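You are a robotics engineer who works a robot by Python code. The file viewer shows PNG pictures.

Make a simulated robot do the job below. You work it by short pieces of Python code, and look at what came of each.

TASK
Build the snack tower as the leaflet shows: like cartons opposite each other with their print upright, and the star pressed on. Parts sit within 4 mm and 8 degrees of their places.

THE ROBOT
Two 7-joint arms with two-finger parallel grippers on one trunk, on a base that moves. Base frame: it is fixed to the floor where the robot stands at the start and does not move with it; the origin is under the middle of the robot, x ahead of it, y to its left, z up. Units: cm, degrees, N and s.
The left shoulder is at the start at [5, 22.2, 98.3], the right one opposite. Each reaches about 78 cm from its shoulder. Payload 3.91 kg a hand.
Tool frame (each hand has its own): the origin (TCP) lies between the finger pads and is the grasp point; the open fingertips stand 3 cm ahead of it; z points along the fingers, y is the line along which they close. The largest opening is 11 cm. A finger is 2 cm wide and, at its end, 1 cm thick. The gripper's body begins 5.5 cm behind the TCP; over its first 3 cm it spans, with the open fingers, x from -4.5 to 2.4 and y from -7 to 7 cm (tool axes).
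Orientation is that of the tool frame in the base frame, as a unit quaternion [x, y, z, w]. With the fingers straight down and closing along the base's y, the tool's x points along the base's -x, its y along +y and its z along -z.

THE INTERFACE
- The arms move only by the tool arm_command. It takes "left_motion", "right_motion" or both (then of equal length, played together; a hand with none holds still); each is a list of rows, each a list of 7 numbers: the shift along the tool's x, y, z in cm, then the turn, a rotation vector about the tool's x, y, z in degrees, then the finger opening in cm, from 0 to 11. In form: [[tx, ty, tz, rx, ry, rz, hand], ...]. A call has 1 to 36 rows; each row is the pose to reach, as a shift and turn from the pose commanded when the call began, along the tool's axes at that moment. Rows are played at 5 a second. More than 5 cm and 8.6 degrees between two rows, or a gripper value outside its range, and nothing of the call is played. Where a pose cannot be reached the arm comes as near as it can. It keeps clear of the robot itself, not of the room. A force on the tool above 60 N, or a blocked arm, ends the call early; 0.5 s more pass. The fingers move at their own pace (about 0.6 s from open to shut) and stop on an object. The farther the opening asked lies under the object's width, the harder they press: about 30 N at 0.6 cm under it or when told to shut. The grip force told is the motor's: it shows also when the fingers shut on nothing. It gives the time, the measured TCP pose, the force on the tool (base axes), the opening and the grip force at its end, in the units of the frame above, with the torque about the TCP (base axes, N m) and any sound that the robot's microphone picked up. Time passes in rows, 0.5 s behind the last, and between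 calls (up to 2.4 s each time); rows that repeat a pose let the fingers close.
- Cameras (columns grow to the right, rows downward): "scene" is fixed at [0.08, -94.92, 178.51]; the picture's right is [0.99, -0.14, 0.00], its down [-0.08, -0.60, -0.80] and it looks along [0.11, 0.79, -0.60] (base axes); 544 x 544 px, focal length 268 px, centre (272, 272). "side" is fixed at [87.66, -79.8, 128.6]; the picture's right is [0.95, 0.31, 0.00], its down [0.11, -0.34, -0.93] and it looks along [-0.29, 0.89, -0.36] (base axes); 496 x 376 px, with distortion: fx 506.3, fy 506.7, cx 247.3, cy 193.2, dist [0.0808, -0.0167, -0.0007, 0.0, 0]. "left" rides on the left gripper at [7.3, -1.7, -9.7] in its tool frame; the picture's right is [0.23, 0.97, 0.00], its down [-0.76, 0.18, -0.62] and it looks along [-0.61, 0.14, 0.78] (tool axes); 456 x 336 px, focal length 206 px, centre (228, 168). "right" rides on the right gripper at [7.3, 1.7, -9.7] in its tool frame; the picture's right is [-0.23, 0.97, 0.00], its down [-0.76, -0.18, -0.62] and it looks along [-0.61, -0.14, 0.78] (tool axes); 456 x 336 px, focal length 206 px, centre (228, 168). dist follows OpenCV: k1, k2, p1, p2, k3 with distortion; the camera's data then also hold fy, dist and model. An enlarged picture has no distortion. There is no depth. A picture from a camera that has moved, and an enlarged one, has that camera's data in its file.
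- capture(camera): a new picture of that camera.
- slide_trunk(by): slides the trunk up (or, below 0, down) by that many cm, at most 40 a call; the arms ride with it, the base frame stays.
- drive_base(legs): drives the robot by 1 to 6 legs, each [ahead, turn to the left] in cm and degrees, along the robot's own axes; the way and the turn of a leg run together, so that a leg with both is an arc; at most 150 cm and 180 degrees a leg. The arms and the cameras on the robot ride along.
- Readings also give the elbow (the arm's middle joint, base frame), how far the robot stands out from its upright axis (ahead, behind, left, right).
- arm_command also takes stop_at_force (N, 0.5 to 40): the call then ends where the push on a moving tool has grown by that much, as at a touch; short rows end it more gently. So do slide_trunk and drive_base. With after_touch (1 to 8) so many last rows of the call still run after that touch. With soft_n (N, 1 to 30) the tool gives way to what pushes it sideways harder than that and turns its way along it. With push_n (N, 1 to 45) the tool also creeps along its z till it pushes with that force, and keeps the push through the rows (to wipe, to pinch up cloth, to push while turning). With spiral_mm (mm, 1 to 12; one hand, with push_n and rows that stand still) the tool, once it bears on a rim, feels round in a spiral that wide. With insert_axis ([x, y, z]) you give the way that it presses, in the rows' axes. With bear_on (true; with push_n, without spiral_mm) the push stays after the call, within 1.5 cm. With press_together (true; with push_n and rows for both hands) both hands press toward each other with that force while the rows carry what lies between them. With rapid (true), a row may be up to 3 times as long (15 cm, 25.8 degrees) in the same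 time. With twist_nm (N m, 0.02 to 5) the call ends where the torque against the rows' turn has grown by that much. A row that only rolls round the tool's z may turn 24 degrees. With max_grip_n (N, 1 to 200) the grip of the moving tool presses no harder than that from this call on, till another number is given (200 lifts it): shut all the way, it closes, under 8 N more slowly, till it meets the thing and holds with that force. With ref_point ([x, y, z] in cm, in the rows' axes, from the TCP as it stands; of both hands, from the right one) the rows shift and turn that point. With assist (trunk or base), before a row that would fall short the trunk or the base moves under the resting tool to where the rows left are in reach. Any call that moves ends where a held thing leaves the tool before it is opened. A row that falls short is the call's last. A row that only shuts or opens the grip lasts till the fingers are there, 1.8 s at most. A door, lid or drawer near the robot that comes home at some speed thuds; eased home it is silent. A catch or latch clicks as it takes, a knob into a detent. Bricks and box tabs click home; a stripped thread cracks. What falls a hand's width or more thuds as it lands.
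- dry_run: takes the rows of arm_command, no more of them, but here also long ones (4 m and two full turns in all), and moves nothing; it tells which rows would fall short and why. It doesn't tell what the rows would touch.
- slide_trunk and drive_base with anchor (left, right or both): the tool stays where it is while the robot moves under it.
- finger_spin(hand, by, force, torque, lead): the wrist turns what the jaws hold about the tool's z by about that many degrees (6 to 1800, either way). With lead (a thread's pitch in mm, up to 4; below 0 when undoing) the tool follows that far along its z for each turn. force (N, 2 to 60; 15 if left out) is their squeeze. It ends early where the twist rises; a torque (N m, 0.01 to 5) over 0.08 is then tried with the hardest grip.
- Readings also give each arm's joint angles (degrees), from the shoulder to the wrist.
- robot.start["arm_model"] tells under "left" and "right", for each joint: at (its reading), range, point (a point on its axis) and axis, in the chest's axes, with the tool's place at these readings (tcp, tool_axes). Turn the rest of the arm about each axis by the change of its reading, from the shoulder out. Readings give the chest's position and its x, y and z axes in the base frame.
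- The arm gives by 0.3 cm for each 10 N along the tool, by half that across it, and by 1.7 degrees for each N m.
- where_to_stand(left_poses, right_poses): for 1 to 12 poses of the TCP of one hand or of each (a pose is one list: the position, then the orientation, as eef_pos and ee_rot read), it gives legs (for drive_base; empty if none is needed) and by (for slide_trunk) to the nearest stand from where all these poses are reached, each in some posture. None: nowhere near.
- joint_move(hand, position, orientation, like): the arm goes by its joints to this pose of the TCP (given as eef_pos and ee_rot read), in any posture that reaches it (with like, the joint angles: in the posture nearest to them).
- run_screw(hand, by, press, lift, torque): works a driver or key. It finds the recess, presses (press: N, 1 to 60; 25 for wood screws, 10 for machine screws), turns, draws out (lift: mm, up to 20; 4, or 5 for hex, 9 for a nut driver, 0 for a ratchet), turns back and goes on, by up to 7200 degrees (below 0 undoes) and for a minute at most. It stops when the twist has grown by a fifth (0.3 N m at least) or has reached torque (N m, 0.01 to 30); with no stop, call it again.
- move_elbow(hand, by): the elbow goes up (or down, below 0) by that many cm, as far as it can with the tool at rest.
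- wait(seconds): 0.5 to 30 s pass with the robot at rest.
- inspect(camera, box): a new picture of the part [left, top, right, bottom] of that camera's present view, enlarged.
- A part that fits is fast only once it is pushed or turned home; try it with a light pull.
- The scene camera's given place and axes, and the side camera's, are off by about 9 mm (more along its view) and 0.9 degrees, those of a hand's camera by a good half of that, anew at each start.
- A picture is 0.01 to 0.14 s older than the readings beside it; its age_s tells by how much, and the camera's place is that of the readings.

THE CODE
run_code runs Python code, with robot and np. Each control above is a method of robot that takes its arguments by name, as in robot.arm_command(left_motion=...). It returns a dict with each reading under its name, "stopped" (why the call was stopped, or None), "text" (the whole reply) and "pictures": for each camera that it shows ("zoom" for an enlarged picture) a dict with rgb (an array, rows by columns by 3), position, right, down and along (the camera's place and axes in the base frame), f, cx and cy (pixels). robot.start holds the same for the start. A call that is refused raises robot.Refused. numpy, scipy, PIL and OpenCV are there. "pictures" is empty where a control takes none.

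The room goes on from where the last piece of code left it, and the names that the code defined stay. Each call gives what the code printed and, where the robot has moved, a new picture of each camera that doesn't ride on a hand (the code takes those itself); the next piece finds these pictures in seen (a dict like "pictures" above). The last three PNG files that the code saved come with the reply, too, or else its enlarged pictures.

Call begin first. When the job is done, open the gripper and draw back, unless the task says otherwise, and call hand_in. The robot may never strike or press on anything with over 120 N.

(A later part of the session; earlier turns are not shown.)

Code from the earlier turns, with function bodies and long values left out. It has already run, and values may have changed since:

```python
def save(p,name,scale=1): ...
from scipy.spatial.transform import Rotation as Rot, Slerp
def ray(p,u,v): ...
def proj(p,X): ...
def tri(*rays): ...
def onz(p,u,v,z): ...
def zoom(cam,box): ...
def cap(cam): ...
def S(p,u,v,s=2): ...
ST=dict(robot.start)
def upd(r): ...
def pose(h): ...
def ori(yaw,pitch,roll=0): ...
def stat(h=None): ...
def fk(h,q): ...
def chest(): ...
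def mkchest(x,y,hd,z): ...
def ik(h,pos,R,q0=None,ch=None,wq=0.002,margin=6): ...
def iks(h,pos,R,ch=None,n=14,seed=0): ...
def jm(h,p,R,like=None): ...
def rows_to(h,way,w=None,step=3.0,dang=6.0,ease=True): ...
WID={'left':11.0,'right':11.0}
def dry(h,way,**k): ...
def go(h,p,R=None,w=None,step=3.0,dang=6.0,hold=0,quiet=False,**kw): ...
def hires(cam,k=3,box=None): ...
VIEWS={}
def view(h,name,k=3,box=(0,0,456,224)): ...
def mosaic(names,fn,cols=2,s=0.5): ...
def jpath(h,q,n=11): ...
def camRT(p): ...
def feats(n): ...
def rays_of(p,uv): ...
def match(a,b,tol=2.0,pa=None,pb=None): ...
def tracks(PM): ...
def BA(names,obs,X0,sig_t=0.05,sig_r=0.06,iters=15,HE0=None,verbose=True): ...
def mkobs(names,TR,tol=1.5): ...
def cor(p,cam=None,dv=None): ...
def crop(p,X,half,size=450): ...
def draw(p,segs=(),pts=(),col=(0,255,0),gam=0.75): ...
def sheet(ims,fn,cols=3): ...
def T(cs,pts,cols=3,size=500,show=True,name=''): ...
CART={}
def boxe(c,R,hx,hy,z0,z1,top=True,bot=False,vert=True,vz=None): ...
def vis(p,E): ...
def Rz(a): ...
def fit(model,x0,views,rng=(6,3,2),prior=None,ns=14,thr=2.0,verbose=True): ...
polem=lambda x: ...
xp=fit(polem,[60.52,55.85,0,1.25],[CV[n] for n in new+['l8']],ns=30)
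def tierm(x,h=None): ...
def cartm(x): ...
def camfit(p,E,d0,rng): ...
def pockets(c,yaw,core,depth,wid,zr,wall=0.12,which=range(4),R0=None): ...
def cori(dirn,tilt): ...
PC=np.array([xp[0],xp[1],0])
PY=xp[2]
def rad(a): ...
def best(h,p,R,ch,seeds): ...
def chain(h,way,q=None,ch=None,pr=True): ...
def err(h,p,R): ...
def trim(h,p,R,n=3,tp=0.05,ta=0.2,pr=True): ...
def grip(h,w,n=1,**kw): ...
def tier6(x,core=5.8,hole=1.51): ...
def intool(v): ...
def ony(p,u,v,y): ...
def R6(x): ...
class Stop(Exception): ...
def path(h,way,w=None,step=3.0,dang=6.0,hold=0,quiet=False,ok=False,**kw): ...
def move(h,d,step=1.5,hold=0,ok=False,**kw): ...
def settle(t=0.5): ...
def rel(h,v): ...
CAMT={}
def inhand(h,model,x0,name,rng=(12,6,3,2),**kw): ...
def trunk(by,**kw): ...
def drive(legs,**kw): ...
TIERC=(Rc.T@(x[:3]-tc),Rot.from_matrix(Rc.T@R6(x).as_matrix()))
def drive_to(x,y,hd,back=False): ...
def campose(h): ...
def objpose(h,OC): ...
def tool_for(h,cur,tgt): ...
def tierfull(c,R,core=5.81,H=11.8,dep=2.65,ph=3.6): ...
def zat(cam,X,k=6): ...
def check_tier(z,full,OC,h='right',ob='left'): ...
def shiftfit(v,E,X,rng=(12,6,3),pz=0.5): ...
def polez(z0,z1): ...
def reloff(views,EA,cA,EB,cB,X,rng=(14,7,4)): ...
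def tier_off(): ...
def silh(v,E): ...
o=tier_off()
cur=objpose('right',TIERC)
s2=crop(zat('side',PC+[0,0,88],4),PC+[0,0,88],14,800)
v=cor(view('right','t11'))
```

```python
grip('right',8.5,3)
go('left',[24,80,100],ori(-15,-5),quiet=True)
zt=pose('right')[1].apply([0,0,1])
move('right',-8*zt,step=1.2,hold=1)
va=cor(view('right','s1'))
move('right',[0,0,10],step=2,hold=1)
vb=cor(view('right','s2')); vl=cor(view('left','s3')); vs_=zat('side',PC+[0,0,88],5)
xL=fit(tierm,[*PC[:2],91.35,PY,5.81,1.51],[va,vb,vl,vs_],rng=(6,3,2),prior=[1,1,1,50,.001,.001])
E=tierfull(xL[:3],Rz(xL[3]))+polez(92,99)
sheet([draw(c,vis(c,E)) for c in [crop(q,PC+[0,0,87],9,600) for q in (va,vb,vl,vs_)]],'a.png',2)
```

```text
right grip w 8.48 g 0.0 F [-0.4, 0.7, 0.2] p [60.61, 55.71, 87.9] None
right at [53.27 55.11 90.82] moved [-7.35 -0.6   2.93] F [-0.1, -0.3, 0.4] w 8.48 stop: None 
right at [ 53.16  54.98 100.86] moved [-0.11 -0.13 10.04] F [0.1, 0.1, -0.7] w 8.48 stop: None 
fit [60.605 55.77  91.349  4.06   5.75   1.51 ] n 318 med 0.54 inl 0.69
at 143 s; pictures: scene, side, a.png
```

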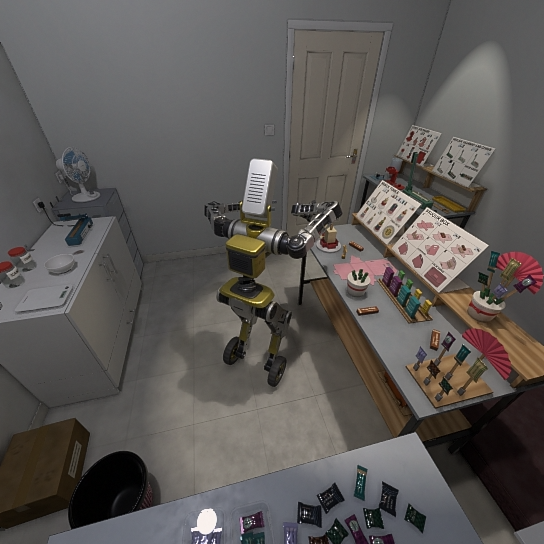

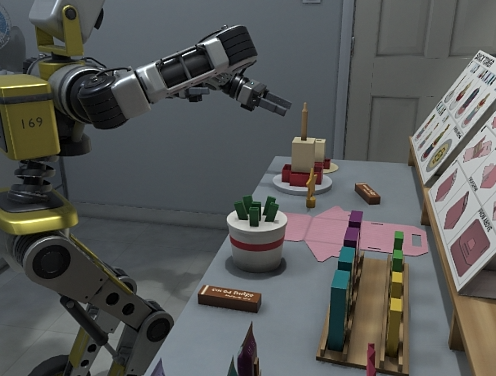

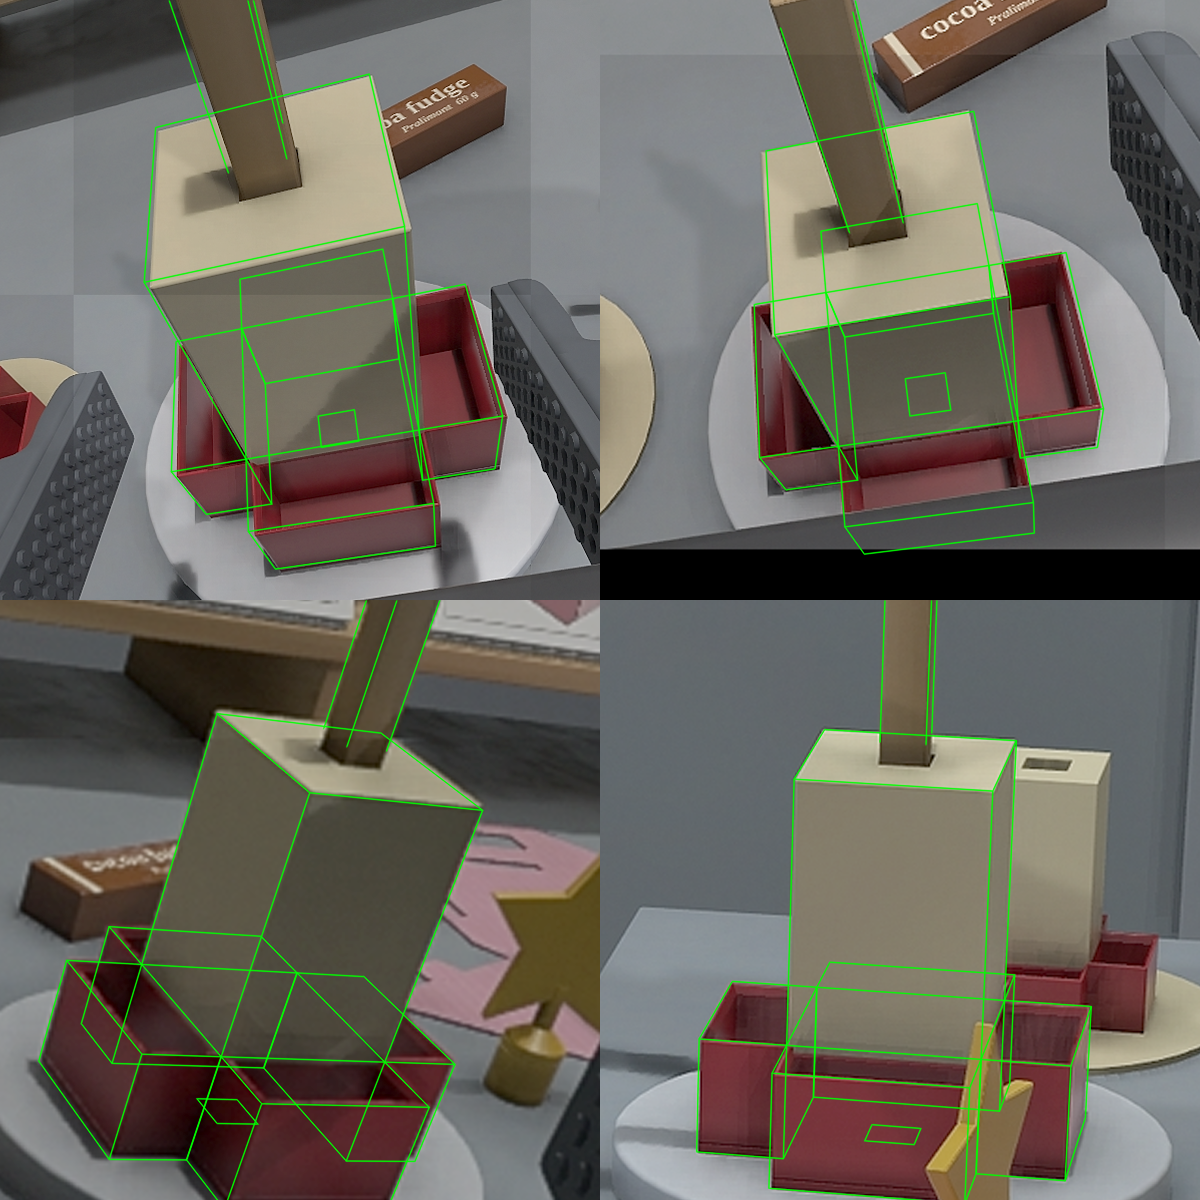

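```python
def rb(x,y,z):
    bx,by,bh=ST['robot x, y, heading']; return Rz(bh).apply([x,y,0])+[bx,by,z]
def hd(): return ST['robot x, y, heading'][2]
path('right',[([48,54,106],ori(4.5,22)),([50,44,112],ori(10,30))],quiet=True)
wl=[(rb(48,30,106),ori(hd()-35,15)),(rb(34,38,110),ori(hd()-15,45))]
print(dry('left',wl)); path('left',wl)
trunk(6)
for sg in (1,-1):
    way=[([52,38,116],ori(10,60,0)),([52,34,114],ori(10,75,sg*90)),([52,30,112],ori(10,75,sg*179))]
    print(sg,dry('right',way)); o=chain('right',way)
```

```text
every row is in reach
left at [ -4.96  71.92 110.19] err [-0.151  0.115  0.19 ] [0.28 0.03 0.02] F [-0.2, -1.4, 0.2] w 11.01 g 0.0 J [140.3, 101.8, -95.4, 127.1, -81.1, 86.6, 14.0]  
trunk [6.01, 21.93, 113.71] [-37.9, 10.4] w 11.01 8.48 None
1 every row is in reach
[ 144.   54. -114.  118.   96. -101.  -81.] 0.0 elb [ 53.  10. 129.] wr [ 43.  36. 132.]
[ 149.   62. -120.  117.  108. -101.    2.] 0.0 elb [ 53.   5. 126.] wr [ 47.  33. 132.]
[ 156.   71. -126.  125.  106. -103.   91.] 0.0 elb [ 53.   2. 123.] wr [ 47.  29. 130.]
-1 right hand would fall short: row 7, 8, 9, 10 (row 7: joint 6, 7 at its end (1 is at the shoulder); short by 1.2 cm and 24.0 degrees; another posture of the arm reaches the last pose; with assist the robot looks for a place from which the rows are in reach)
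[ 144.   54. -114.  118.   96. -101.  -81.] 0.0 elb [ 53.  10. 129.] wr [ 43.  36. 132.]
[ 124.   64.  -90.  119.  102. -112. -169.] 1.45 elb [ 55.   8. 122.] wr [ 46.  33. 132.]
[ 125.   36.  -98.  141.  109. -112. -169.] 22.85 elb [ 52.  21. 128.] wr [ 27.  35. 122.]
at 149 s; pictures: scene, side
```

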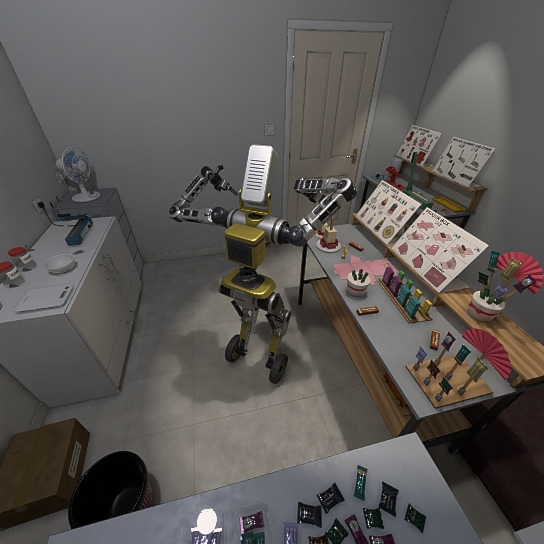

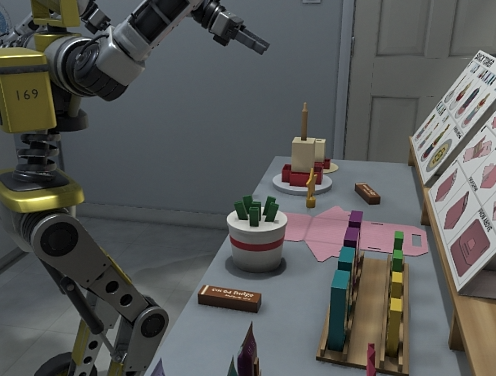

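```python
print(ST['left_elbow'],ST['right_elbow'])
drive_to(17,14,20); stat()
TILT=15
def pickpose(k,depth=3.0,out=0.12,tilt=TILT):
    x=CART[k]['x']; d=180+x[3]; R=cori(d,tilt)
    tip=x[:3]+out*rad(d)-[0,0,depth]
    return tip-3*R.apply([0,0,1]),R
p,R=pickpose('T1')
way=[([68,2,116],ori(0,55,0)),([72,-2,112],ori(1,75,90)),(p+[0,0,14],R),(p+[0,0,7],R),(p,R)]
print(dry('right',way)); o=chain('right',way)
```

```text
[-34.62, 54.1, 110.31] [49.14, 17.45, 133.38]
base [6.28, 21.85, -36.2] chest [6.02, 21.93, 113.71] L [56.13, 32.23, 116.11] R [27.46, -22.44, 117.84] w 11.01 8.48 None
base [17.26, 13.73, -36.2] chest [17.42, 13.59, 113.75] L [67.51, 23.72, 116.07] R [38.91, -30.86, 117.8] w 11.01 8.48 None
base [17.22, 13.65, 19.4] chest [17.18, 13.79, 113.82] L [36.82, 60.99, 116.22] R [66.05, 6.79, 117.95] w 11.01 8.48 None
left p [ 36.82  60.99 116.22] q [ 0.923  0.035  0.383 -0.017] F [-0.1, 0.0, 0.1] w 11.01 g 0.0 J [141.7, 101.9, -96.9, 127.0, -81.2, 86.7, 13.9] elb [1.99, 63.32, 110.29]
right p [ 66.05   6.79 117.95] q [ 0.845 -0.188  0.489  0.107] F [0.0, 0.6, -0.4] w 8.48 g 0.1 J [142.8, 34.4, -118.6, 121.6, 76.0, -103.5, -63.7] elb [49.58, -14.44, 133.44]
base [17.22, 13.65, 19.4] chest [17.18, 13.79, 113.82] out [49.5, 29.3, 57.7, 44.5] stopped None t 157.7
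every row is in reach
[ 142.   59. -114.  118.   88.  -88. -107.] 0.0 elb [ 48. -25. 126.] wr [ 57.   2. 132.]
[ 137.   59. -120.   98.  102.  -89.  -37.] 0.0 elb [ 49. -24. 125.] wr [ 67.  -2. 130.]
[ 125.   56. -127.   85.   99.  -75.   42.] 0.0 elb [ 52. -23. 123.] wr [ 75.  -5. 122.]
[ 118.   57. -129.   87.   95.  -65.   45.] 0.0 elb [ 53. -23. 121.] wr [ 75.  -5. 115.]
[ 110.   55. -131.   85.   92.  -56.   47.] 0.0 elb [ 54. -22. 119.] wr [ 75.  -5. 108.]
at 158 s; pictures: scene, side
```

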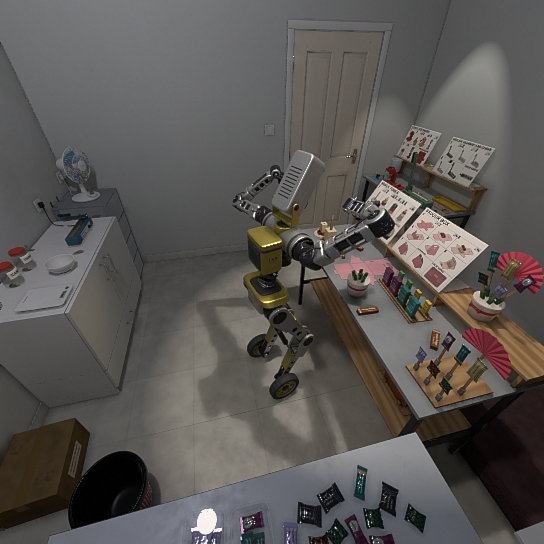

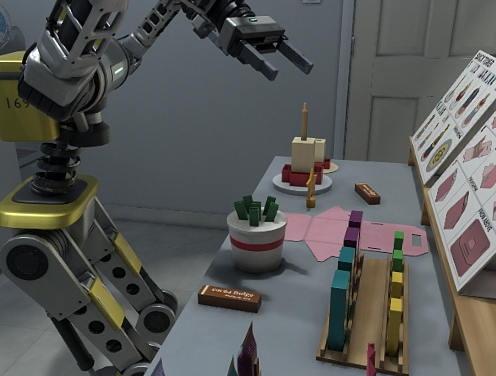

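```python
p,R=pickpose('T2')
way=[([68,0,116],ori(0,55,0)),([72,-6,112],ori(1,75,90))]
print(dry('right',way+[(p+[0,0,14],R),(p,R)]))
path('right',way,w=6.4,dang=7); path('right',[(p+[0,0,14],R),(p+[0,0,7],R)],dang=7,hold=2)
DIM={'P':(2.19,5.17,11.0),'T':(2.19,5.17,11.0),'G':(1.49,3.16,8.2),'Y':(1.49,3.16,8.2)}
def cart6(k,zv=(-9,0),bot=False):
    t,w,H=DIM[k[0]]
    return lambda x: boxe(x[:3],R6(x),t/2,w/2,-H,0,vz=zv,bot=bot)
v=cor(view('right','c1'))
x0=np.r_[CART['T2']['x'][:4],0,0]
x=fit(cart6('T2'),x0,[v],rng=(10,5,3,2),prior=[1,1,1,5,1,1]); print(x-x0)
sheet([draw(v,vis(v,cart6('T2')(x)))],'a.png',1)
```

```text
every row is in reach
right at [ 71.99  -5.91 111.9 ] err [-0.01  0.09 -0.1 ] [ 0.03  0.05 -0.01] F [0.8, -0.7, 0.4] w 6.37 g 0.1 J [139.4, 64.2, -121.0, 98.3, 100.6, -91.7, -41.8]  
right at [ 79.81 -13.05  96.48] err [-0.018 -0.093  0.042] [-0.1   0.05  0.05] F [0.7, -0.2, -0.6] w 6.37 g 0.2 J [117.5, 67.8, -124.8, 84.1, 93.0, -69.4, 32.6]  
fit [ 80.794 -12.995  89.58    1.573   0.008   0.932] n 83 med 0.33 inl 0.84
[ 0.07  -0.062  0.041  0.018  0.008  0.932]
at 166 s; pictures: scene, side, a.png
```

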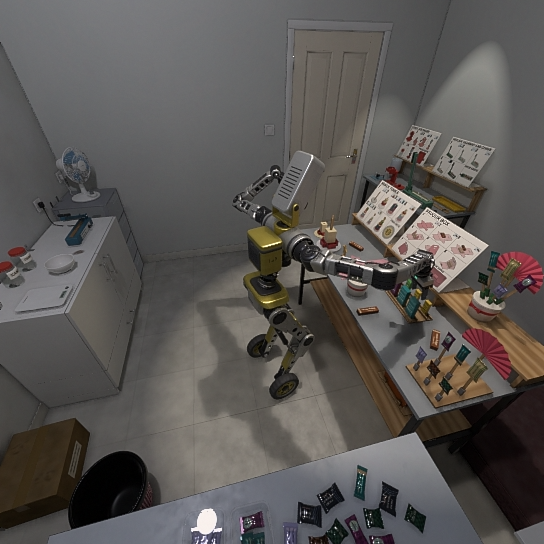

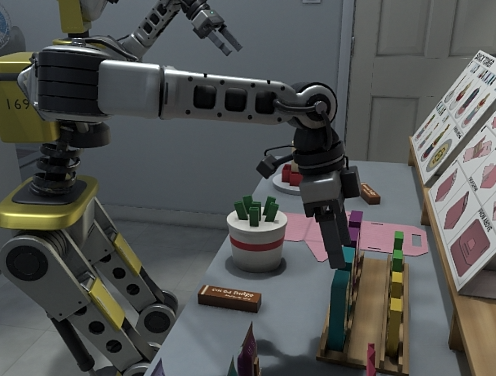

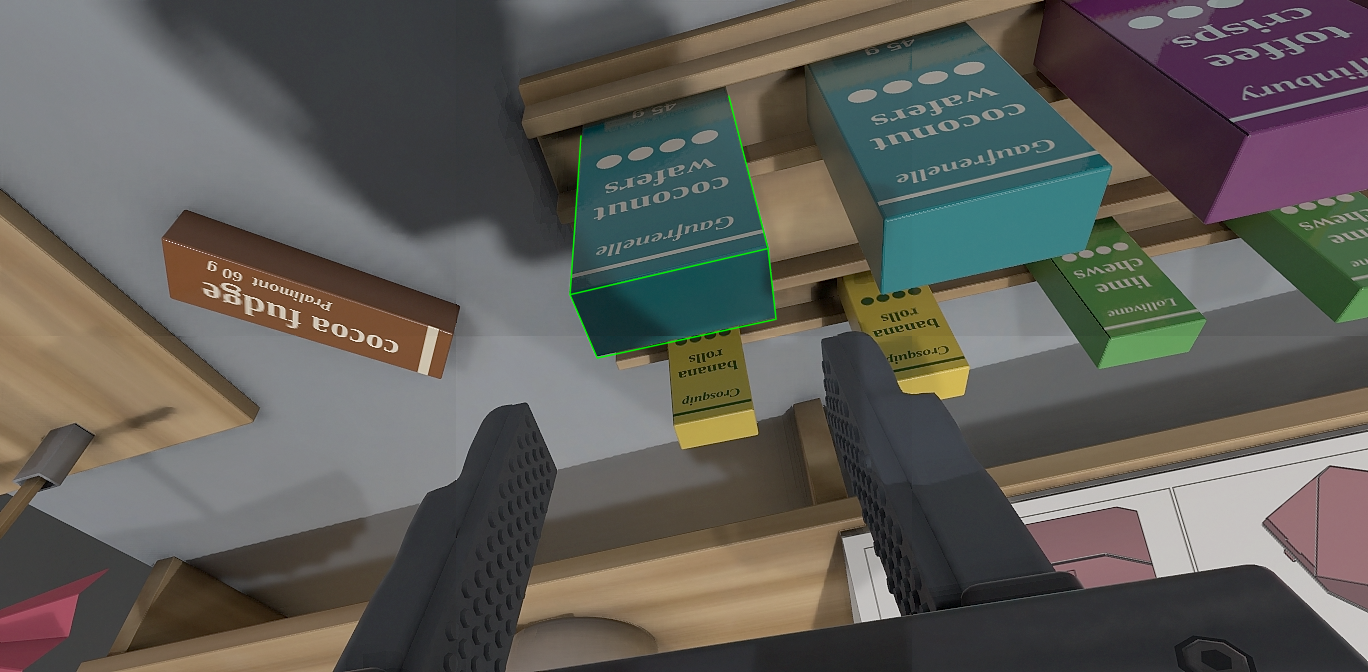

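```python
MNT={'right':np.array([7.34,1.70,-9.70]),'left':np.array([7.30,-1.72,-9.72])}
def tcp_from(v,h):
    "tool pose that goes with the (corrected) camera place of picture v"
    m=cor(dict(position=MNT[h],**CAMT[h]),h); Rm,tm=camRT(m); Rc,tc=camRT(v)
    R=Rc@Rm.T; return tc-R@tm, Rot.from_matrix(R)
def delta(h,d,rv=(0,0,0),step=1.0,dang=3,hold=1,ok=False,**kw):
    "shift d and turn rv (base axes, about the TCP) from the commanded pose"
    P,R=pose(h); d=np.array(d,float); rv=np.array(rv,float)
    n=max(1,int(np.ceil(max(np.linalg.norm(d)/step,np.linalg.norm(rv)/dang))))
    rows=[[*map(float,R.inv().apply(d*i/n)),*map(float,R.inv().apply(rv*i/n)),float(WID[h])] for i in range(1,n+1)]; rows+=[rows[-1]]*hold
    r=upd(robot.arm_command(**{h+'_motion':rows},**kw))
    extra=[l for l in r['text'].split('\n') if not l.startswith(('time','left','right','trunk travel','robot x','stands out','chest ','stopped'))]
    print(h,'by',d.round(2),rv.round(2),'at',np.array(ST[h+'_eef_pos']),'F',ST[h+'_ft_force'],'w',ST[h+'_width'],r['stopped'] or '',extra or '')
    if r['stopped'] and not ok: raise Stop(r['stopped'])
    return r
def tocam(v,x):
    Rc,tc=camRT(v); return (Rc.T@(x[:3]-tc),Rot.from_matrix(Rc.T@R6(x).as_matrix()))
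def x6(p,R):
    "pose to x,y,z,yaw,tilt x,tilt y"
    z=R.apply([0,0,1]); ax=np.cross([0,0,1],z); s=np.linalg.norm(ax); rv=ax/s*np.arcsin(min(1,s)) if s>1e-9 else np.zeros(3)
    yaw=np.degrees((Rot.from_rotvec(rv).inv()*R).as_rotvec()[2]); return np.r_[p,yaw,np.degrees(rv[:2])]
def fromcam(v,OC):
    Rc,tc=camRT(v); return x6(tc+Rc@OC[0],Rot.from_matrix(Rc)*OC[1])
def grasp_carton(k,depth=3.0,out=0.12,force=15,tilt=TILT):
    v=cor(view('right','c1')); x0=np.r_[CART[k]['x'][:4],0,0]
    x=fit(cart6(k,(-DIM[k[0]][2]+2.2,0)),x0,[v],rng=(10,5,3,2),prior=[1,1,1,5,.01,.01]); print('  seen - known',x-x0)
    assert np.abs(x-x0)[:3].max()<0.5
    d=180+x[3]; R=cori(d,tilt); p=x[:3]+out*rad(d)-[0,0,depth]-3*R.apply([0,0,1])
    P,Q=tcp_from(v,'right'); dd=p-P; rv=np.degrees((R*Q.inv()).as_rotvec())
    delta('right',[dd[0],dd[1],dd[2]+depth+1],rv,step=1.5,hold=0)
    delta('right',[0,0,-depth-1],step=0.5,stop_at_force=3)
    grip('right',0,6,max_grip_n=force)
    assert abs(ST['right_width']-DIM[k[0]][1])<0.4
    delta('right',[0,0,3],step=0.6,hold=2)
    v=cor(view('right','c2')); P2,Q2=tcp_from(v,'right')
    x1=x6(P2+Q2.apply(R.inv().apply(x[:3]-p)),Q2*R.inv()*R6(x))
    x2=fit(cart6(k,(-DIM[k[0]][2],-3),True),x1,[v],rng=(12,6,3,2)); print('  in hand - expected',x2-x1)
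    sheet([draw(v,vis(v,cart6(k,(-DIM[k[0]][2],0),True)(x2)))],'a.png',1)
    return tocam(v,x2)
OC=grasp_carton('T2')
```

```text
fit [ 80.725 -12.995  89.59    1.54    0.002  -0.003] n 75 med 0.22 inl 0.99
  seen - known [ 0.    -0.062  0.05  -0.016  0.002 -0.003]
right by [ 0.03  0.04 -3.03] [ 0.08 -0.05 -0.17] at [ 79.82 -13.1   93.47] F [-0.8, 0.6, -0.7] w 6.37  
right by [ 0.  0. -4.] [0. 0. 0.] at [ 79.96 -12.96  89.45] F [0.9, 0.3, -0.4] w 6.37  
right grip w 5.15 g 14.6 F [-0.9, -0.6, -0.9] p [79.96, -12.97, 89.45] None
right by [0. 0. 3.] [0. 0. 0.] at [ 79.77 -13.05  92.42] F [-0.4, 0.4, -0.5] w 5.15  
fit [ 80.695 -12.955  92.694   1.415  -0.021  -0.592] n 95 med 0.4 inl 0.84
  in hand - expected [-0.058 -0.068 -0.047 -0.214  0.021 -0.656]
at 172 s; pictures: scene, side, a.png
```

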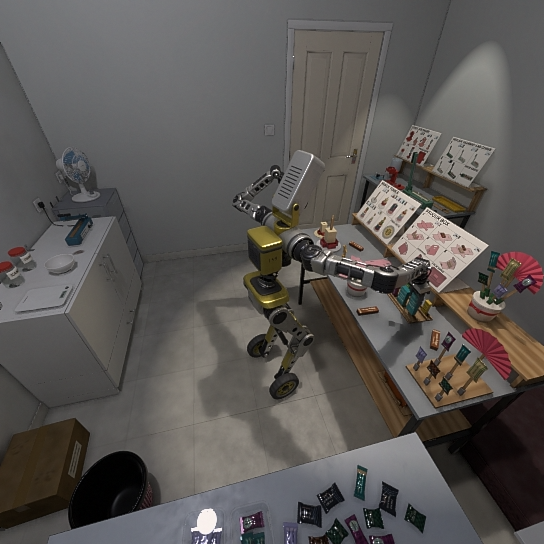

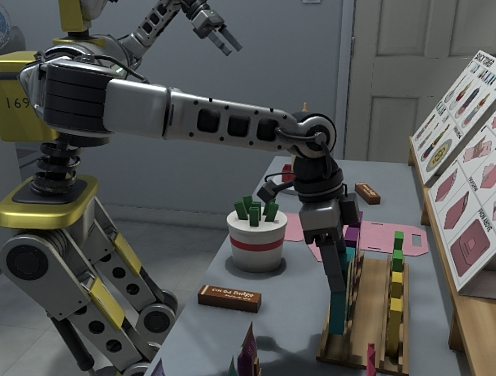

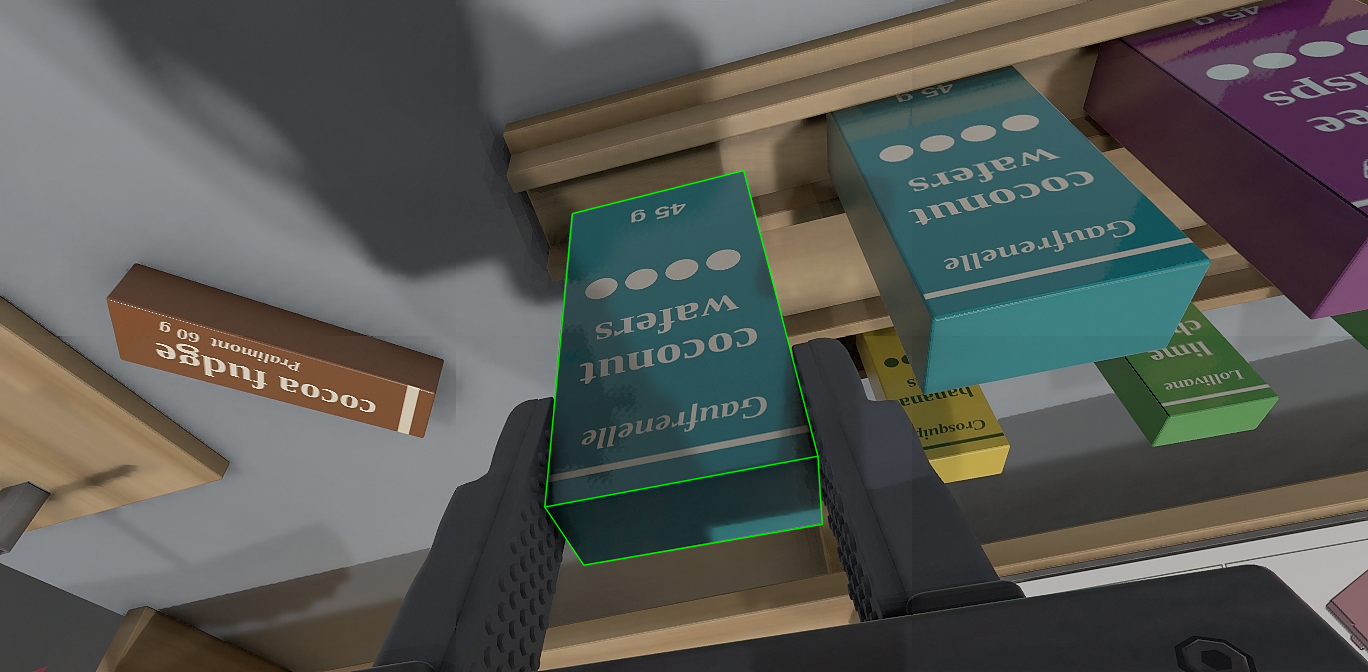

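```python
v=cor(VIEWS['c2']); x=fromcam(v,OC)
sv=zat('side',x[:3]-[0,0,5.5],4)
m=lambda y: boxe(y[:3],R6(y),y[7]/2,y[8]/2,-y[6],0,vz=(-y[6],-4),bot=True)
y=fit(m,np.r_[x,11,2.19,5.17],[v,sv],rng=(5,3,2))
sheet([draw(c,vis(c,m(y))) for c in [crop(sv,x[:3]-[0,0,5.5],7,800)]],'a.png',1)
```

```text
fit [ 80.762 -12.971  92.633   1.515   0.024   0.084  10.848   2.176   5.212] n 191 med 0.26 inl 0.94
at 172 s; pictures: a.png
```

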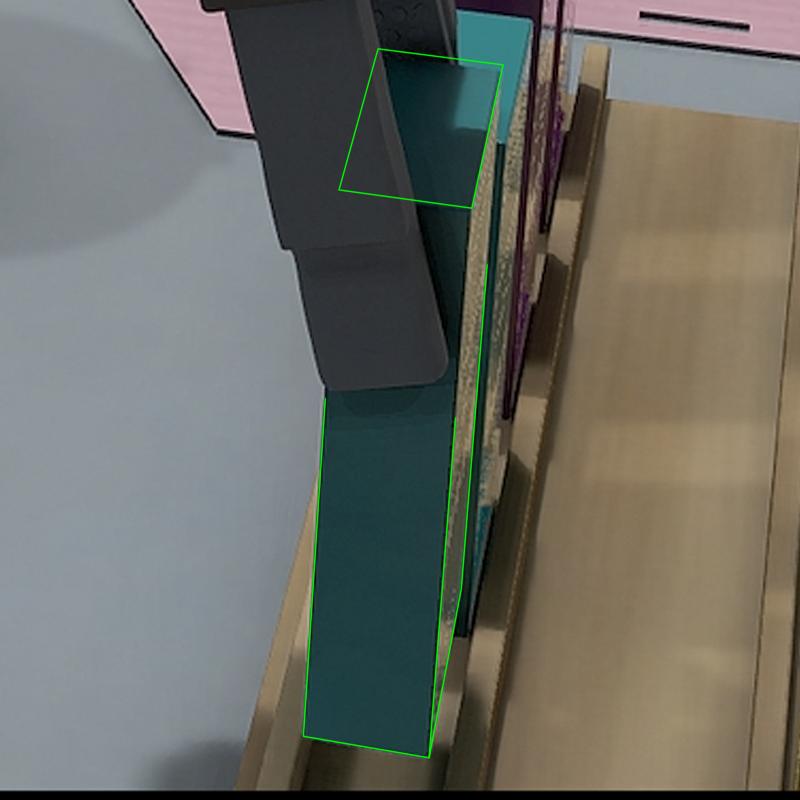

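```python
DIM['P']=DIM['T']=(2.19,5.2,10.87)
x2=fit(cart6('T2',(-10.87,-3),True),y[:6],[v],rng=(3,2),prior=[1,1,1,5,.3,.3]); OC=tocam(v,x2)
delta('right',[0,0,10],step=1.5,hold=0)
trunk(5.5)
R=pose('right')[1]
path('right',[([79,-12,115],R),([71,-2,115.5],R)],step=2)
drive_to(18,36,45); stat('right')
def cpose(dirn,r,zb,k,c=None):
    c=xL if c is None else c
    return np.array([c[0],c[1],0])+r*rad(dirn)+[0,0,zb+DIM[k[0]][2]],Rz(dirn-180)
cur=objpose('right',OC); print(cur[0],x6(*cur))
D0=xL[3]
way=[(np.array([64,38,115.]),cori(240,TILT)),(np.array([68,46,115.]),cori(310,TILT)),tool_for('right',cur,cpose(D0,6.5,103,'T')),tool_for('right',cur,cpose(D0,5,84.2,'T')),tool_for('right',cur,cpose(D0,4.15,79.8,'T'))]
print(dry('right',way)); o=chain('right',way)
```

```text
fit [ 80.747 -12.966  92.65    1.511   0.015  -0.121] n 96 med 0.24 inl 0.97
right by [ 0.  0. 10.] [0. 0. 0.] at [ 79.84 -13.05 102.49] F [-0.5, 0.7, -0.3] w 5.15  
trunk [17.2, 13.77, 119.22] [-43.4, 4.8] w 11.01 5.15 None
right at [ 71.13  -2.09 115.41] err [ 0.13 -0.09 -0.09] [-0.1   0.13 -0.13] F [-0.3, 1.5, -0.1] w 5.15 g 14.5 J [127.1, 62.8, -109.1, 102.9, 96.7, -92.1, 55.9]  
base [17.26, 13.79, 88.6] chest [17.15, 13.72, 119.35] L [-19.52, 49.28, 121.49] R [51.34, 58.24, 115.55] w 11.01 5.15 None
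base [17.92, 36.46, 88.5] chest [17.66, 36.18, 119.35] L [-18.96, 71.66, 121.42] R [52.17, 80.47, 115.5] w 11.01 5.15 None
base [17.79, 35.71, 45.1] chest [17.64, 36.18, 119.35] L [15.38, 87.15, 121.52] R [73.18, 44.94, 115.54] w 11.01 5.15 None
right p [ 73.18  44.94 115.54] q [-0.232  0.964  0.03   0.127] F [0.8, -0.2, -0.4] w 5.15 g 14.7 J [126.9, 62.8, -108.8, 102.8, 96.7, -92.2, 55.8] elb [63.82, 14.91, 127.96]
base [17.79, 35.71, 45.1] chest [17.64, 36.18, 119.35] out [48.6, 29.3, 57.7, 54.5] stopped None t 185.8
[ 73.968  45.438 115.536] [ 73.968  45.438 115.536  26.832   0.065  -0.083]
every row is in reach
[ 133.   82. -103.  127.  104.  -97.   31.] 0.0 elb [ 61.   7. 123.] wr [ 62.  34. 133.]
[117.  64. -98.  99. 116. -94. -48.] 0.0 elb [ 65.  15. 126.] wr [ 71.  42. 133.]
[ 108.   37.  -95.   70.  116. -104. -103.] 0.0 elb [ 65.  29. 127.] wr [ 73.  57. 132.]
[  90.   40. -101.   79.  107.  -82. -103.] 0.0 elb [ 66.  29. 119.] wr [ 71.  57. 113.]
[  85.   39. -103.   79.  105.  -77. -103.] 0.0 elb [ 66.  29. 117.] wr [ 71.  57. 109.]
at 186 s; pictures: scene, side
```

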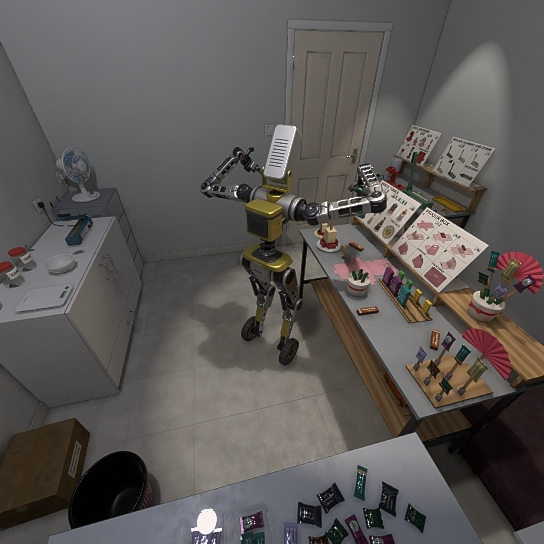

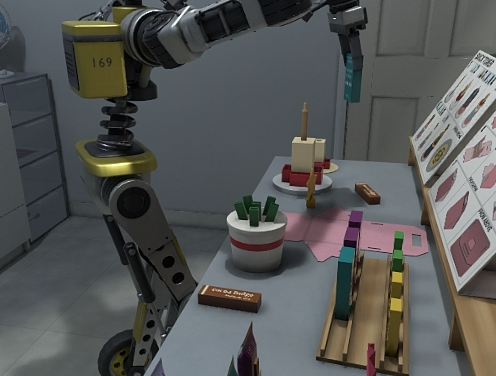

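```python
ZR=xL[2]-11.8+3.6; print('rim',ZR)
path('right',[(np.array([72,46,115.]),cori(280,TILT)),(np.array([70,52,114.]),cori(D0,TILT))],dang=6)
cur=objpose('right',OC)
path('right',[tool_for('right',cur,cpose(D0,6.5,100,'T')),tool_for('right',cur,cpose(D0,5.2,92.5,'T'))],step=1.5,hold=1)
cur=objpose('right',OC)
go('right',*tool_for('right',cur,cpose(D0,5.0,ZR+1.2,'T')),step=1,hold=2,stop_at_force=3)
v=cor(view('right','c3')); xc=fromcam(v,OC)
E=tierfull(xL[:3],Rz(xL[3]))+cart6('T',(-10.87,0),True)(xc)
sv=crop(zat('side',PC+[3,0,88],5),PC+[3,0,88],9,672)
sheet([draw(v,vis(v,E))[:,200:1200],draw(sv,vis(sv,E))],'a.png',2)
```

```text
rim 83.14915641933881
right at [ 69.99  52.14 114.01] err [-0.01  0.14  0.01] [-0.25  0.17  0.25] F [-0.1, -0.2, 0.6] w 5.15 g 14.8 J [109.7, 44.2, -97.2, 74.3, 116.5, -104.8, -105.4]  
right at [ 66.76  55.99 103.21] err [ 0.01  -0.131 -0.136] [ 0.33  0.03 -0.28] F [0.9, -0.7, -1.2] w 5.15 g 15.2 J [98.9, 41.0, -99.5, 80.0, 111.9, -90.1, -100.9]  
right at [66.55 56.26 95.23] err [0.063 0.175 0.072] [-0.02 -0.23 -0.07] F [-0.1, 0.7, -0.3] w 5.15 g 14.3 J [89.5, 40.2, -101.2, 79.5, 106.2, -81.3, -102.2]
at 198 s; pictures: scene, side, a.png
```

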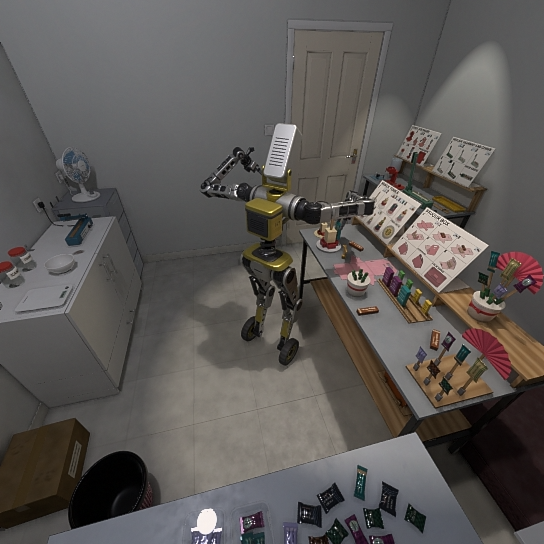

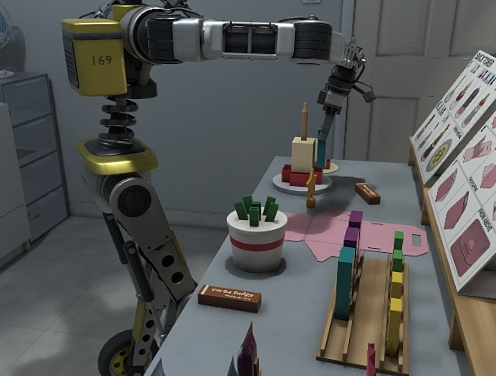

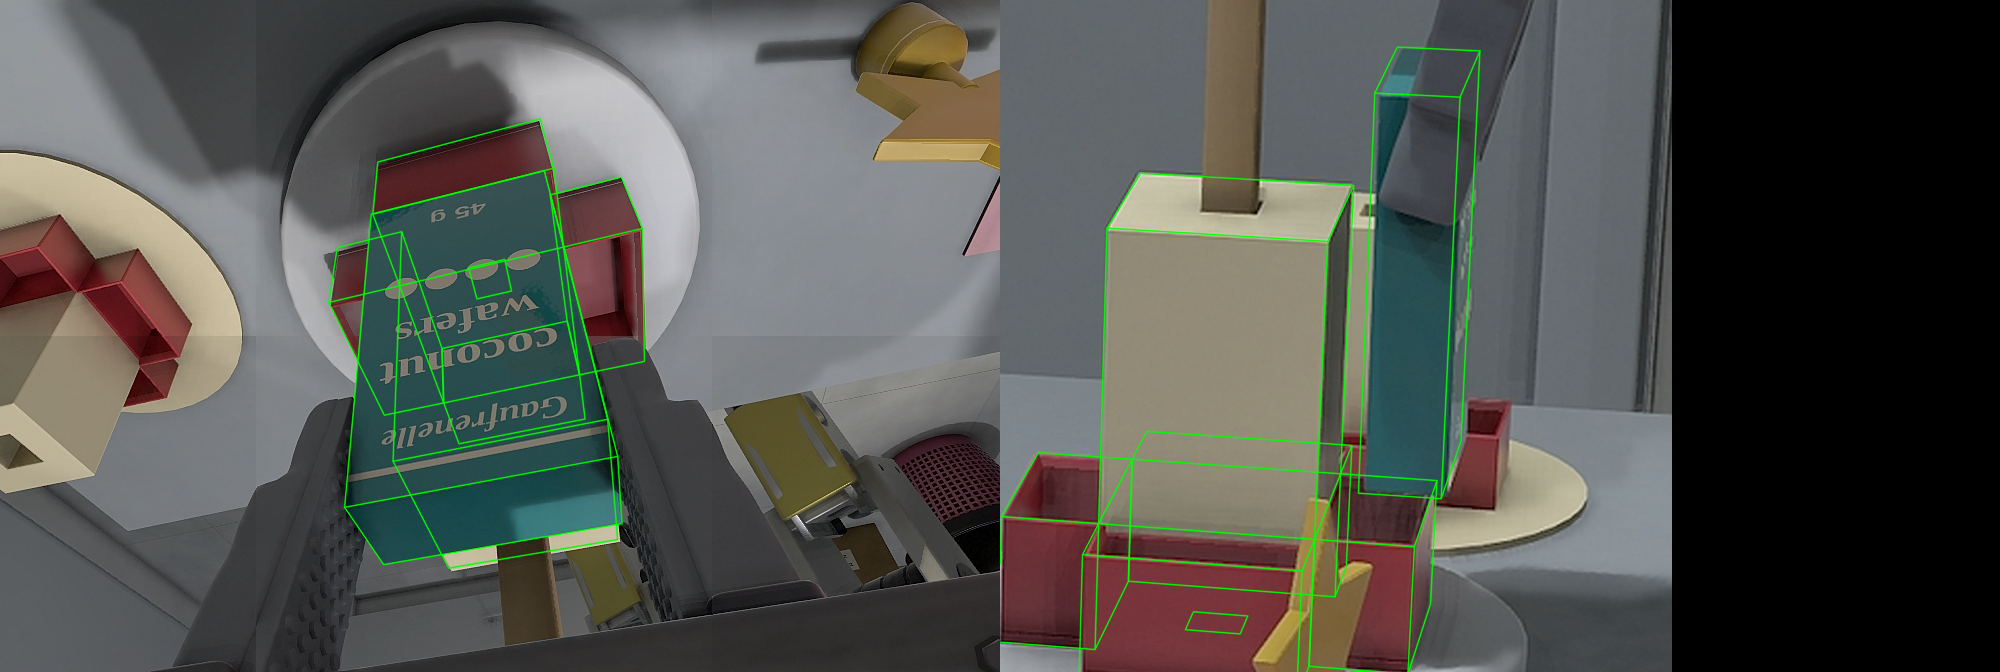

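```python
def hit(o,X,box,eps=0.02):
    c,R,h=box; a=R.inv().apply(o-c); b=R.inv().apply(X-c); d=b-a; h=np.array(h)-eps
    with np.errstate(divide='ignore',invalid='ignore'):
        t1=(-h-a)/d; t2=(h-a)/d
    tn=np.minimum(t1,t2).max(); tf=np.maximum(t1,t2).min()
    return tn<tf and tn<0.999 and tf>0
def cutvis(v,E,boxes,seg=1.2):
    out=[]
    for a,b,n in E:
        if n is not None and not any((v['position']-a)@k>0.05*np.linalg.norm(v['position']-a) for k in n): continue
        m=max(1,int(round(np.linalg.norm(b-a)/seg)))
        for i in range(m):
            A,B=a+(b-a)*i/m,a+(b-a)*(i+1)/m
            if not any(hit(v['position'],X,bx) for bx in boxes for X in (A+(B-A)*.1,B+(A-B)*.1)): out.append((A,B,None))
    return out
LOW=dict(core=5.8,H=11.8,dep=2.62,ph=3.6); 
def tier_edges(x,core,H,dep,ph):
    c=np.array(x[:3]); R=Rz(x[3]); E=boxe(c,R,core/2,core/2,-H,0,vz=(-H+ph+.2,0)); B=[(c-[0,0,H/2],R,(core/2,core/2,H/2))]
    for k in range(4):
        Rk=R*Rz(90*k); P=lambda r,t,z:c+Rk.apply([r,t,z-H]); r0,r1,w=core/2,core/2+dep,core/2
        nx,ny=Rk.apply([1,0,0]),Rk.apply([0,1,0])
        E+=[(P(r1,-w,0),P(r1,w,0),[nx])]
        for s in(1,-1): E+=[(P(r1,s*w,0),P(r1,s*w,ph),[nx,s*ny]),(P(r0,s*w,0),P(r1,s*w,0),[s*ny]),(P(r0+.3,s*w,ph),P(r1,s*w,ph),[-s*ny])]
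        E+=[(P(r1,-w,ph),P(r1,w,ph),[-nx])]
        B.append((P(r0+dep/2,0,ph/2),Rk,(dep/2,w,ph/2)))
    return E,B
def cbox(x,k,grow=0.08):
    t,w,H=DIM[k[0]]; return (x[:3]+R6(x).apply([0,0,-H/2]),R6(x),(t/2+grow,w/2+grow,H/2+grow))
def gboxes(v,h,w):
    P,Q=tcp_from(v,h)
    return [(P+Q.apply([0,s*(w/2+1.0),-1.5]),Q,(1.3,1.15,4.7)) for s in(1,-1)]+[(P+Q.apply([-1,0,-9.5]),Q,(3.8,7.5,4.2))]
PLACED=[]
def fit_tier(v,x0,dims,boxes,rng=(8,4,2),pz=0.08):
    E,B=tier_edges(x0,**dims); pole=(np.array([x0[0],x0[1],90]),Rz(x0[3]),(.8,.8,12))
    S_=cutvis(v,E,B+boxes+[pole]+[cbox(x,k) for k,x in PLACED]); c=np.array(x0[:3])
    A=np.array([s[0] for s in S_])-c; B_=np.array([s[1] for s in S_])-c
    def m(d):
        R=Rz(d[3]); return [(a,b,None) for a,b in zip(R.apply(A)+c+d[:3],R.apply(B_)+c+d[:3])]
    d=fit(m,[0,0,0,0],[v],rng=rng,prior=[.5,.5,pz/4,2],ns=5)
    return np.array(x0[:4])+d,m(d)
def pocket_off(k,dirn,x0,dims,rc,OC,show=True):
    v=cor(view('right','c3')); xc=fromcam(v,OC); H=DIM[k[0]][2]
    xt,Et=fit_tier(v,x0,dims,[cbox(xc,k)]+gboxes(v,'right',DIM[k[0]][1]))
    dn=dirn+xt[3]-x0[3]; tgt=np.array([xt[0],xt[1],0])+rc*rad(dn)
    bot=xc[:3]+R6(xc).apply([0,0,-H]); off=bot-tgt; off[2]=bot[2]-(xt[2]-dims['H']+dims['ph'])
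    rv=np.degrees((Rz(dn-180)*R6(xc).inv()).as_rotvec())
    print('  radial %.3f lateral %.3f above rim %.2f'%(off@rad(dn),off@rad(dn+90),off[2]),'turn needed',rv.round(2))
    im=draw(v,vis(v,Et+cart6(k,(-H,0),True)(xc)))[:,250:1150]
    return off,rv,xc,xt,im
off,rv,xc,xt,im=pocket_off('T',D0,xL,LOW,4.15,OC)
sheet([im],'a.png',1)
def side_off(k,xc,x0,dims,z):
    X=np.array([(xc[0]+x0[0])/2,x0[1],z]); sv=crop(zat('side',X,6),X,8,672); H=DIM[k[0]][2]
    ec=silh(sv,boxe(xc[:3],R6(xc),DIM[k[0]][0]/2,DIM[k[0]][1]/2,-H,0,vz=(-H+1.5,-4)))
    Ec=cutvis(sv,boxe(xc[:3],R6(xc),DIM[k[0]][0]/2,DIM[k[0]][1]/2,-H,0,vz=(-H+.2,-4),top=False,bot=True),[])
    Et=cutvis(sv,boxe(x0[:3],Rz(x0[3]),dims['core']/2,dims['core']/2,-dims['H']+dims['ph']+2,0),[cbox(xc,k)])
    lat,a=shiftfit(sv,Ec,X,(8,4,3)); _,b=shiftfit(sv,Et,X,(8,4,3))
    print('  side: carton shift',a,'tier shift',b,'lat',lat[:2]); return lat,a-b,sv
lat,dd,sv=side_off('T',xc,xL,LOW,88)
bot=xc[:3]+R6(xc).apply([0,0,-10.87]); print('side rel',(bot-xL[:3]-4.15*rad(D0))@lat+dd[0],'own',off@lat)
```

```text
fit [-0.037 -0.044  0.104  0.899] n 118 med 0.22 inl 0.82
  radial 0.965 lateral 0.020 above rim 1.16 turn needed [-0.08  0.3   1.03]
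  side: carton shift [-0.145  0.049] tier shift [-0.023 -0.048] lat [-0.984 -0.18 ]
side rel -1.0471329530053268 own -0.9628168006718087
at 198 s; pictures: a.png
```

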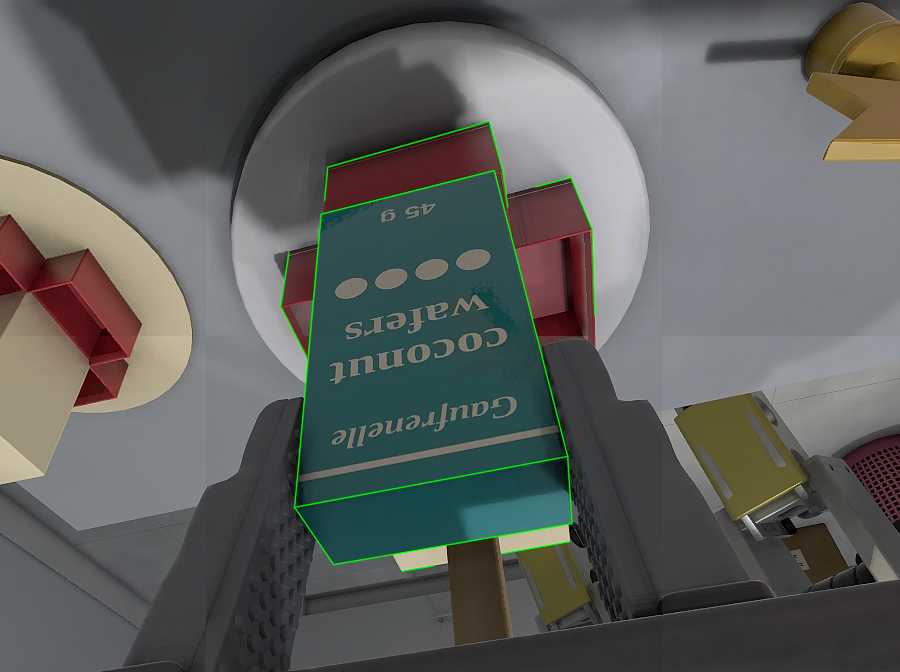

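```python
xL[3]=4.85; D0=4.85
def correct(k,off,rv,xc,above,gain=1.0,**kw):
    "move the carton's bottom onto the pocket's middle"
    P=pose('right')[0]; bot=xc[:3]+R6(xc).apply([0,0,-DIM[k[0]][2]])
    d=np.array([-off[0]*gain,-off[1]*gain,above-off[2]])-np.cross(np.radians(rv),bot-P)
    return delta('right',d,rv,step=0.4,hold=2,stop_at_force=3,**kw)
correct('T',off,rv*[1,1,.9],xc,0.9)
off,rv,xc,xt,im=pocket_off('T',D0,xL,LOW,4.15,OC)
lat,dd,sv=side_off('T',xc,xL,LOW,88)
bot=xc[:3]+R6(xc).apply([0,0,-10.87]); print('side rel',(bot-xL[:3]-4.15*rad(D0))@lat+dd[0],'own',off@lat)
sheet([im,draw(sv)],'a.png',2)
```

```text
right by [-0.9  -0.07 -0.27] [-0.08  0.3   0.92] at [65.6  56.12 94.98] F [-0.1, 0.1, -0.3] w 5.15  
fit [-0.224 -0.021  0.242  0.048] n 150 med 0.33 inl 0.87
  radial -0.031 lateral 0.058 above rim 0.87 turn needed [-0.2  -0.22  0.11]
  side: carton shift [-0.057 -0.052] tier shift [ 0.008 -0.051] lat [-0.983 -0.184]
side rel 0.1842433581577785 own 0.02560304980419585
at 199 s; pictures: scene, side, a.png
```

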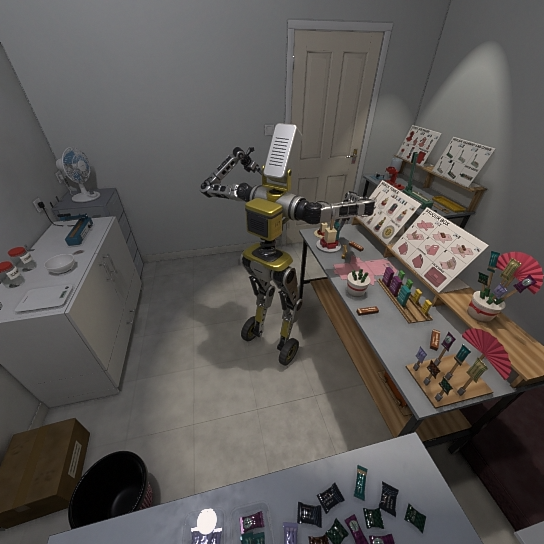

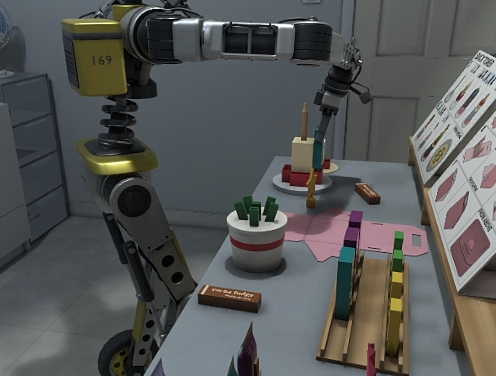

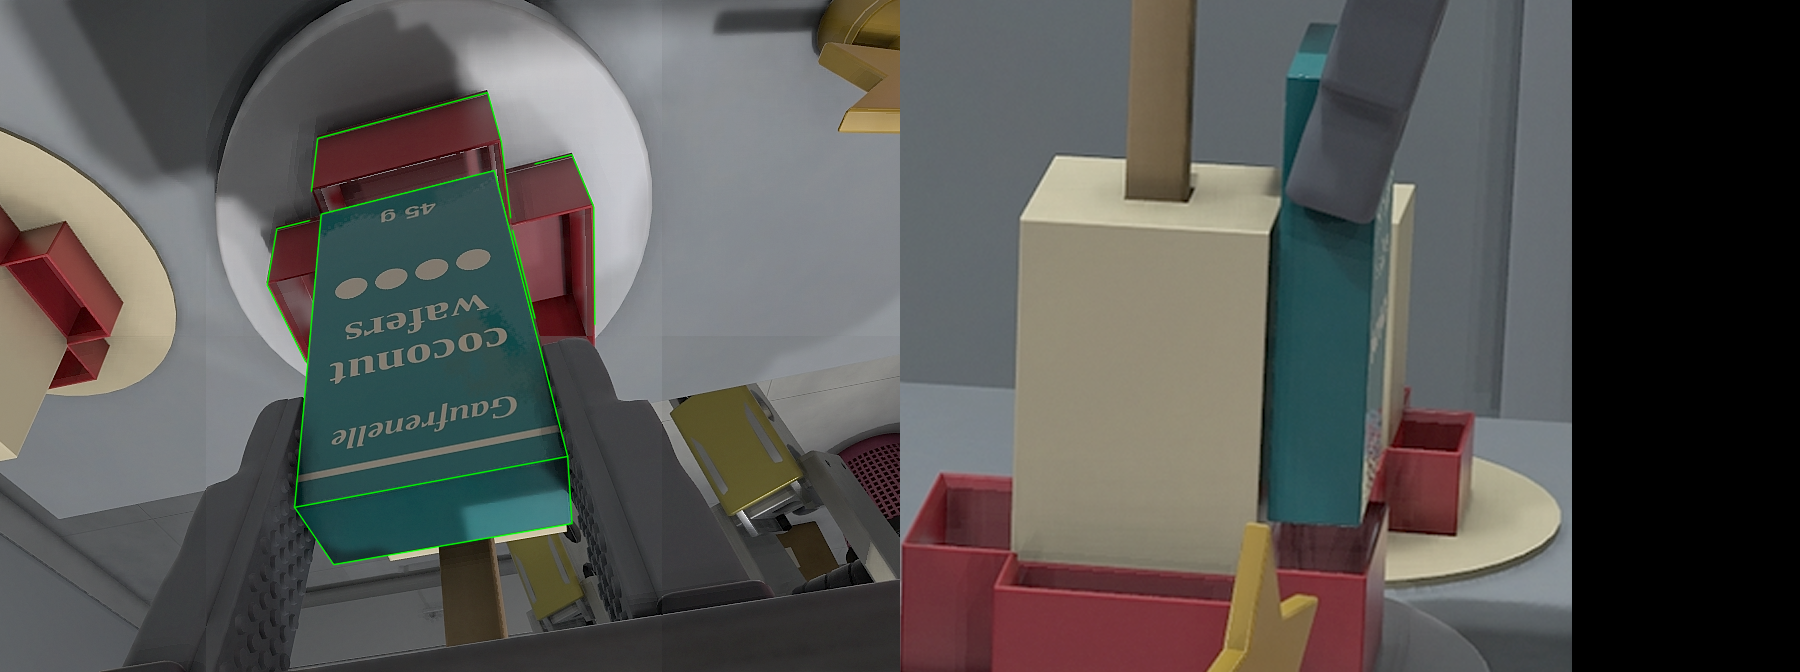

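```python
z0=pose('right')[0][2]
delta('right',[0,-0.05,-1.8],step=0.25,hold=1,stop_at_force=2.5)
r=delta('right',[0,0,-3.0],step=0.25,hold=1,stop_at_force=3,ok=True)
print('went down',z0-pose('right')[0][2])
off,rv,xc,xt,im=pocket_off('T',D0,xL,LOW,4.15,OC)
sv=crop(zat('side',PC+[2,0,88],5),PC+[2,0,88],9,672)
sheet([im,draw(sv)],'a.png',2)
```

```text
right by [ 0.   -0.05 -1.8 ] [0. 0. 0.] at [65.7  56.08 93.11] F [-0.1, 0.1, -0.5] w 5.15  
right by [ 0.  0. -3.] [0. 0. 0.] at [65.58 56.03 90.56] F [0.6, -0.8, -0.3] w 5.15 stopped in row 12 (right hand): the force on the tool changed by as much as was asked; the commanded pose now lies on the row's line, as far along as the tool got 
went down 4.420000000000002
fit [-0.057 -0.048  0.2    0.109] n 105 med 0.17 inl 0.97
  radial -0.104 lateral -0.000 above rim -3.44 turn needed [-0.17 -0.25  0.18]
at 204 s; pictures: scene, side, a.png
```

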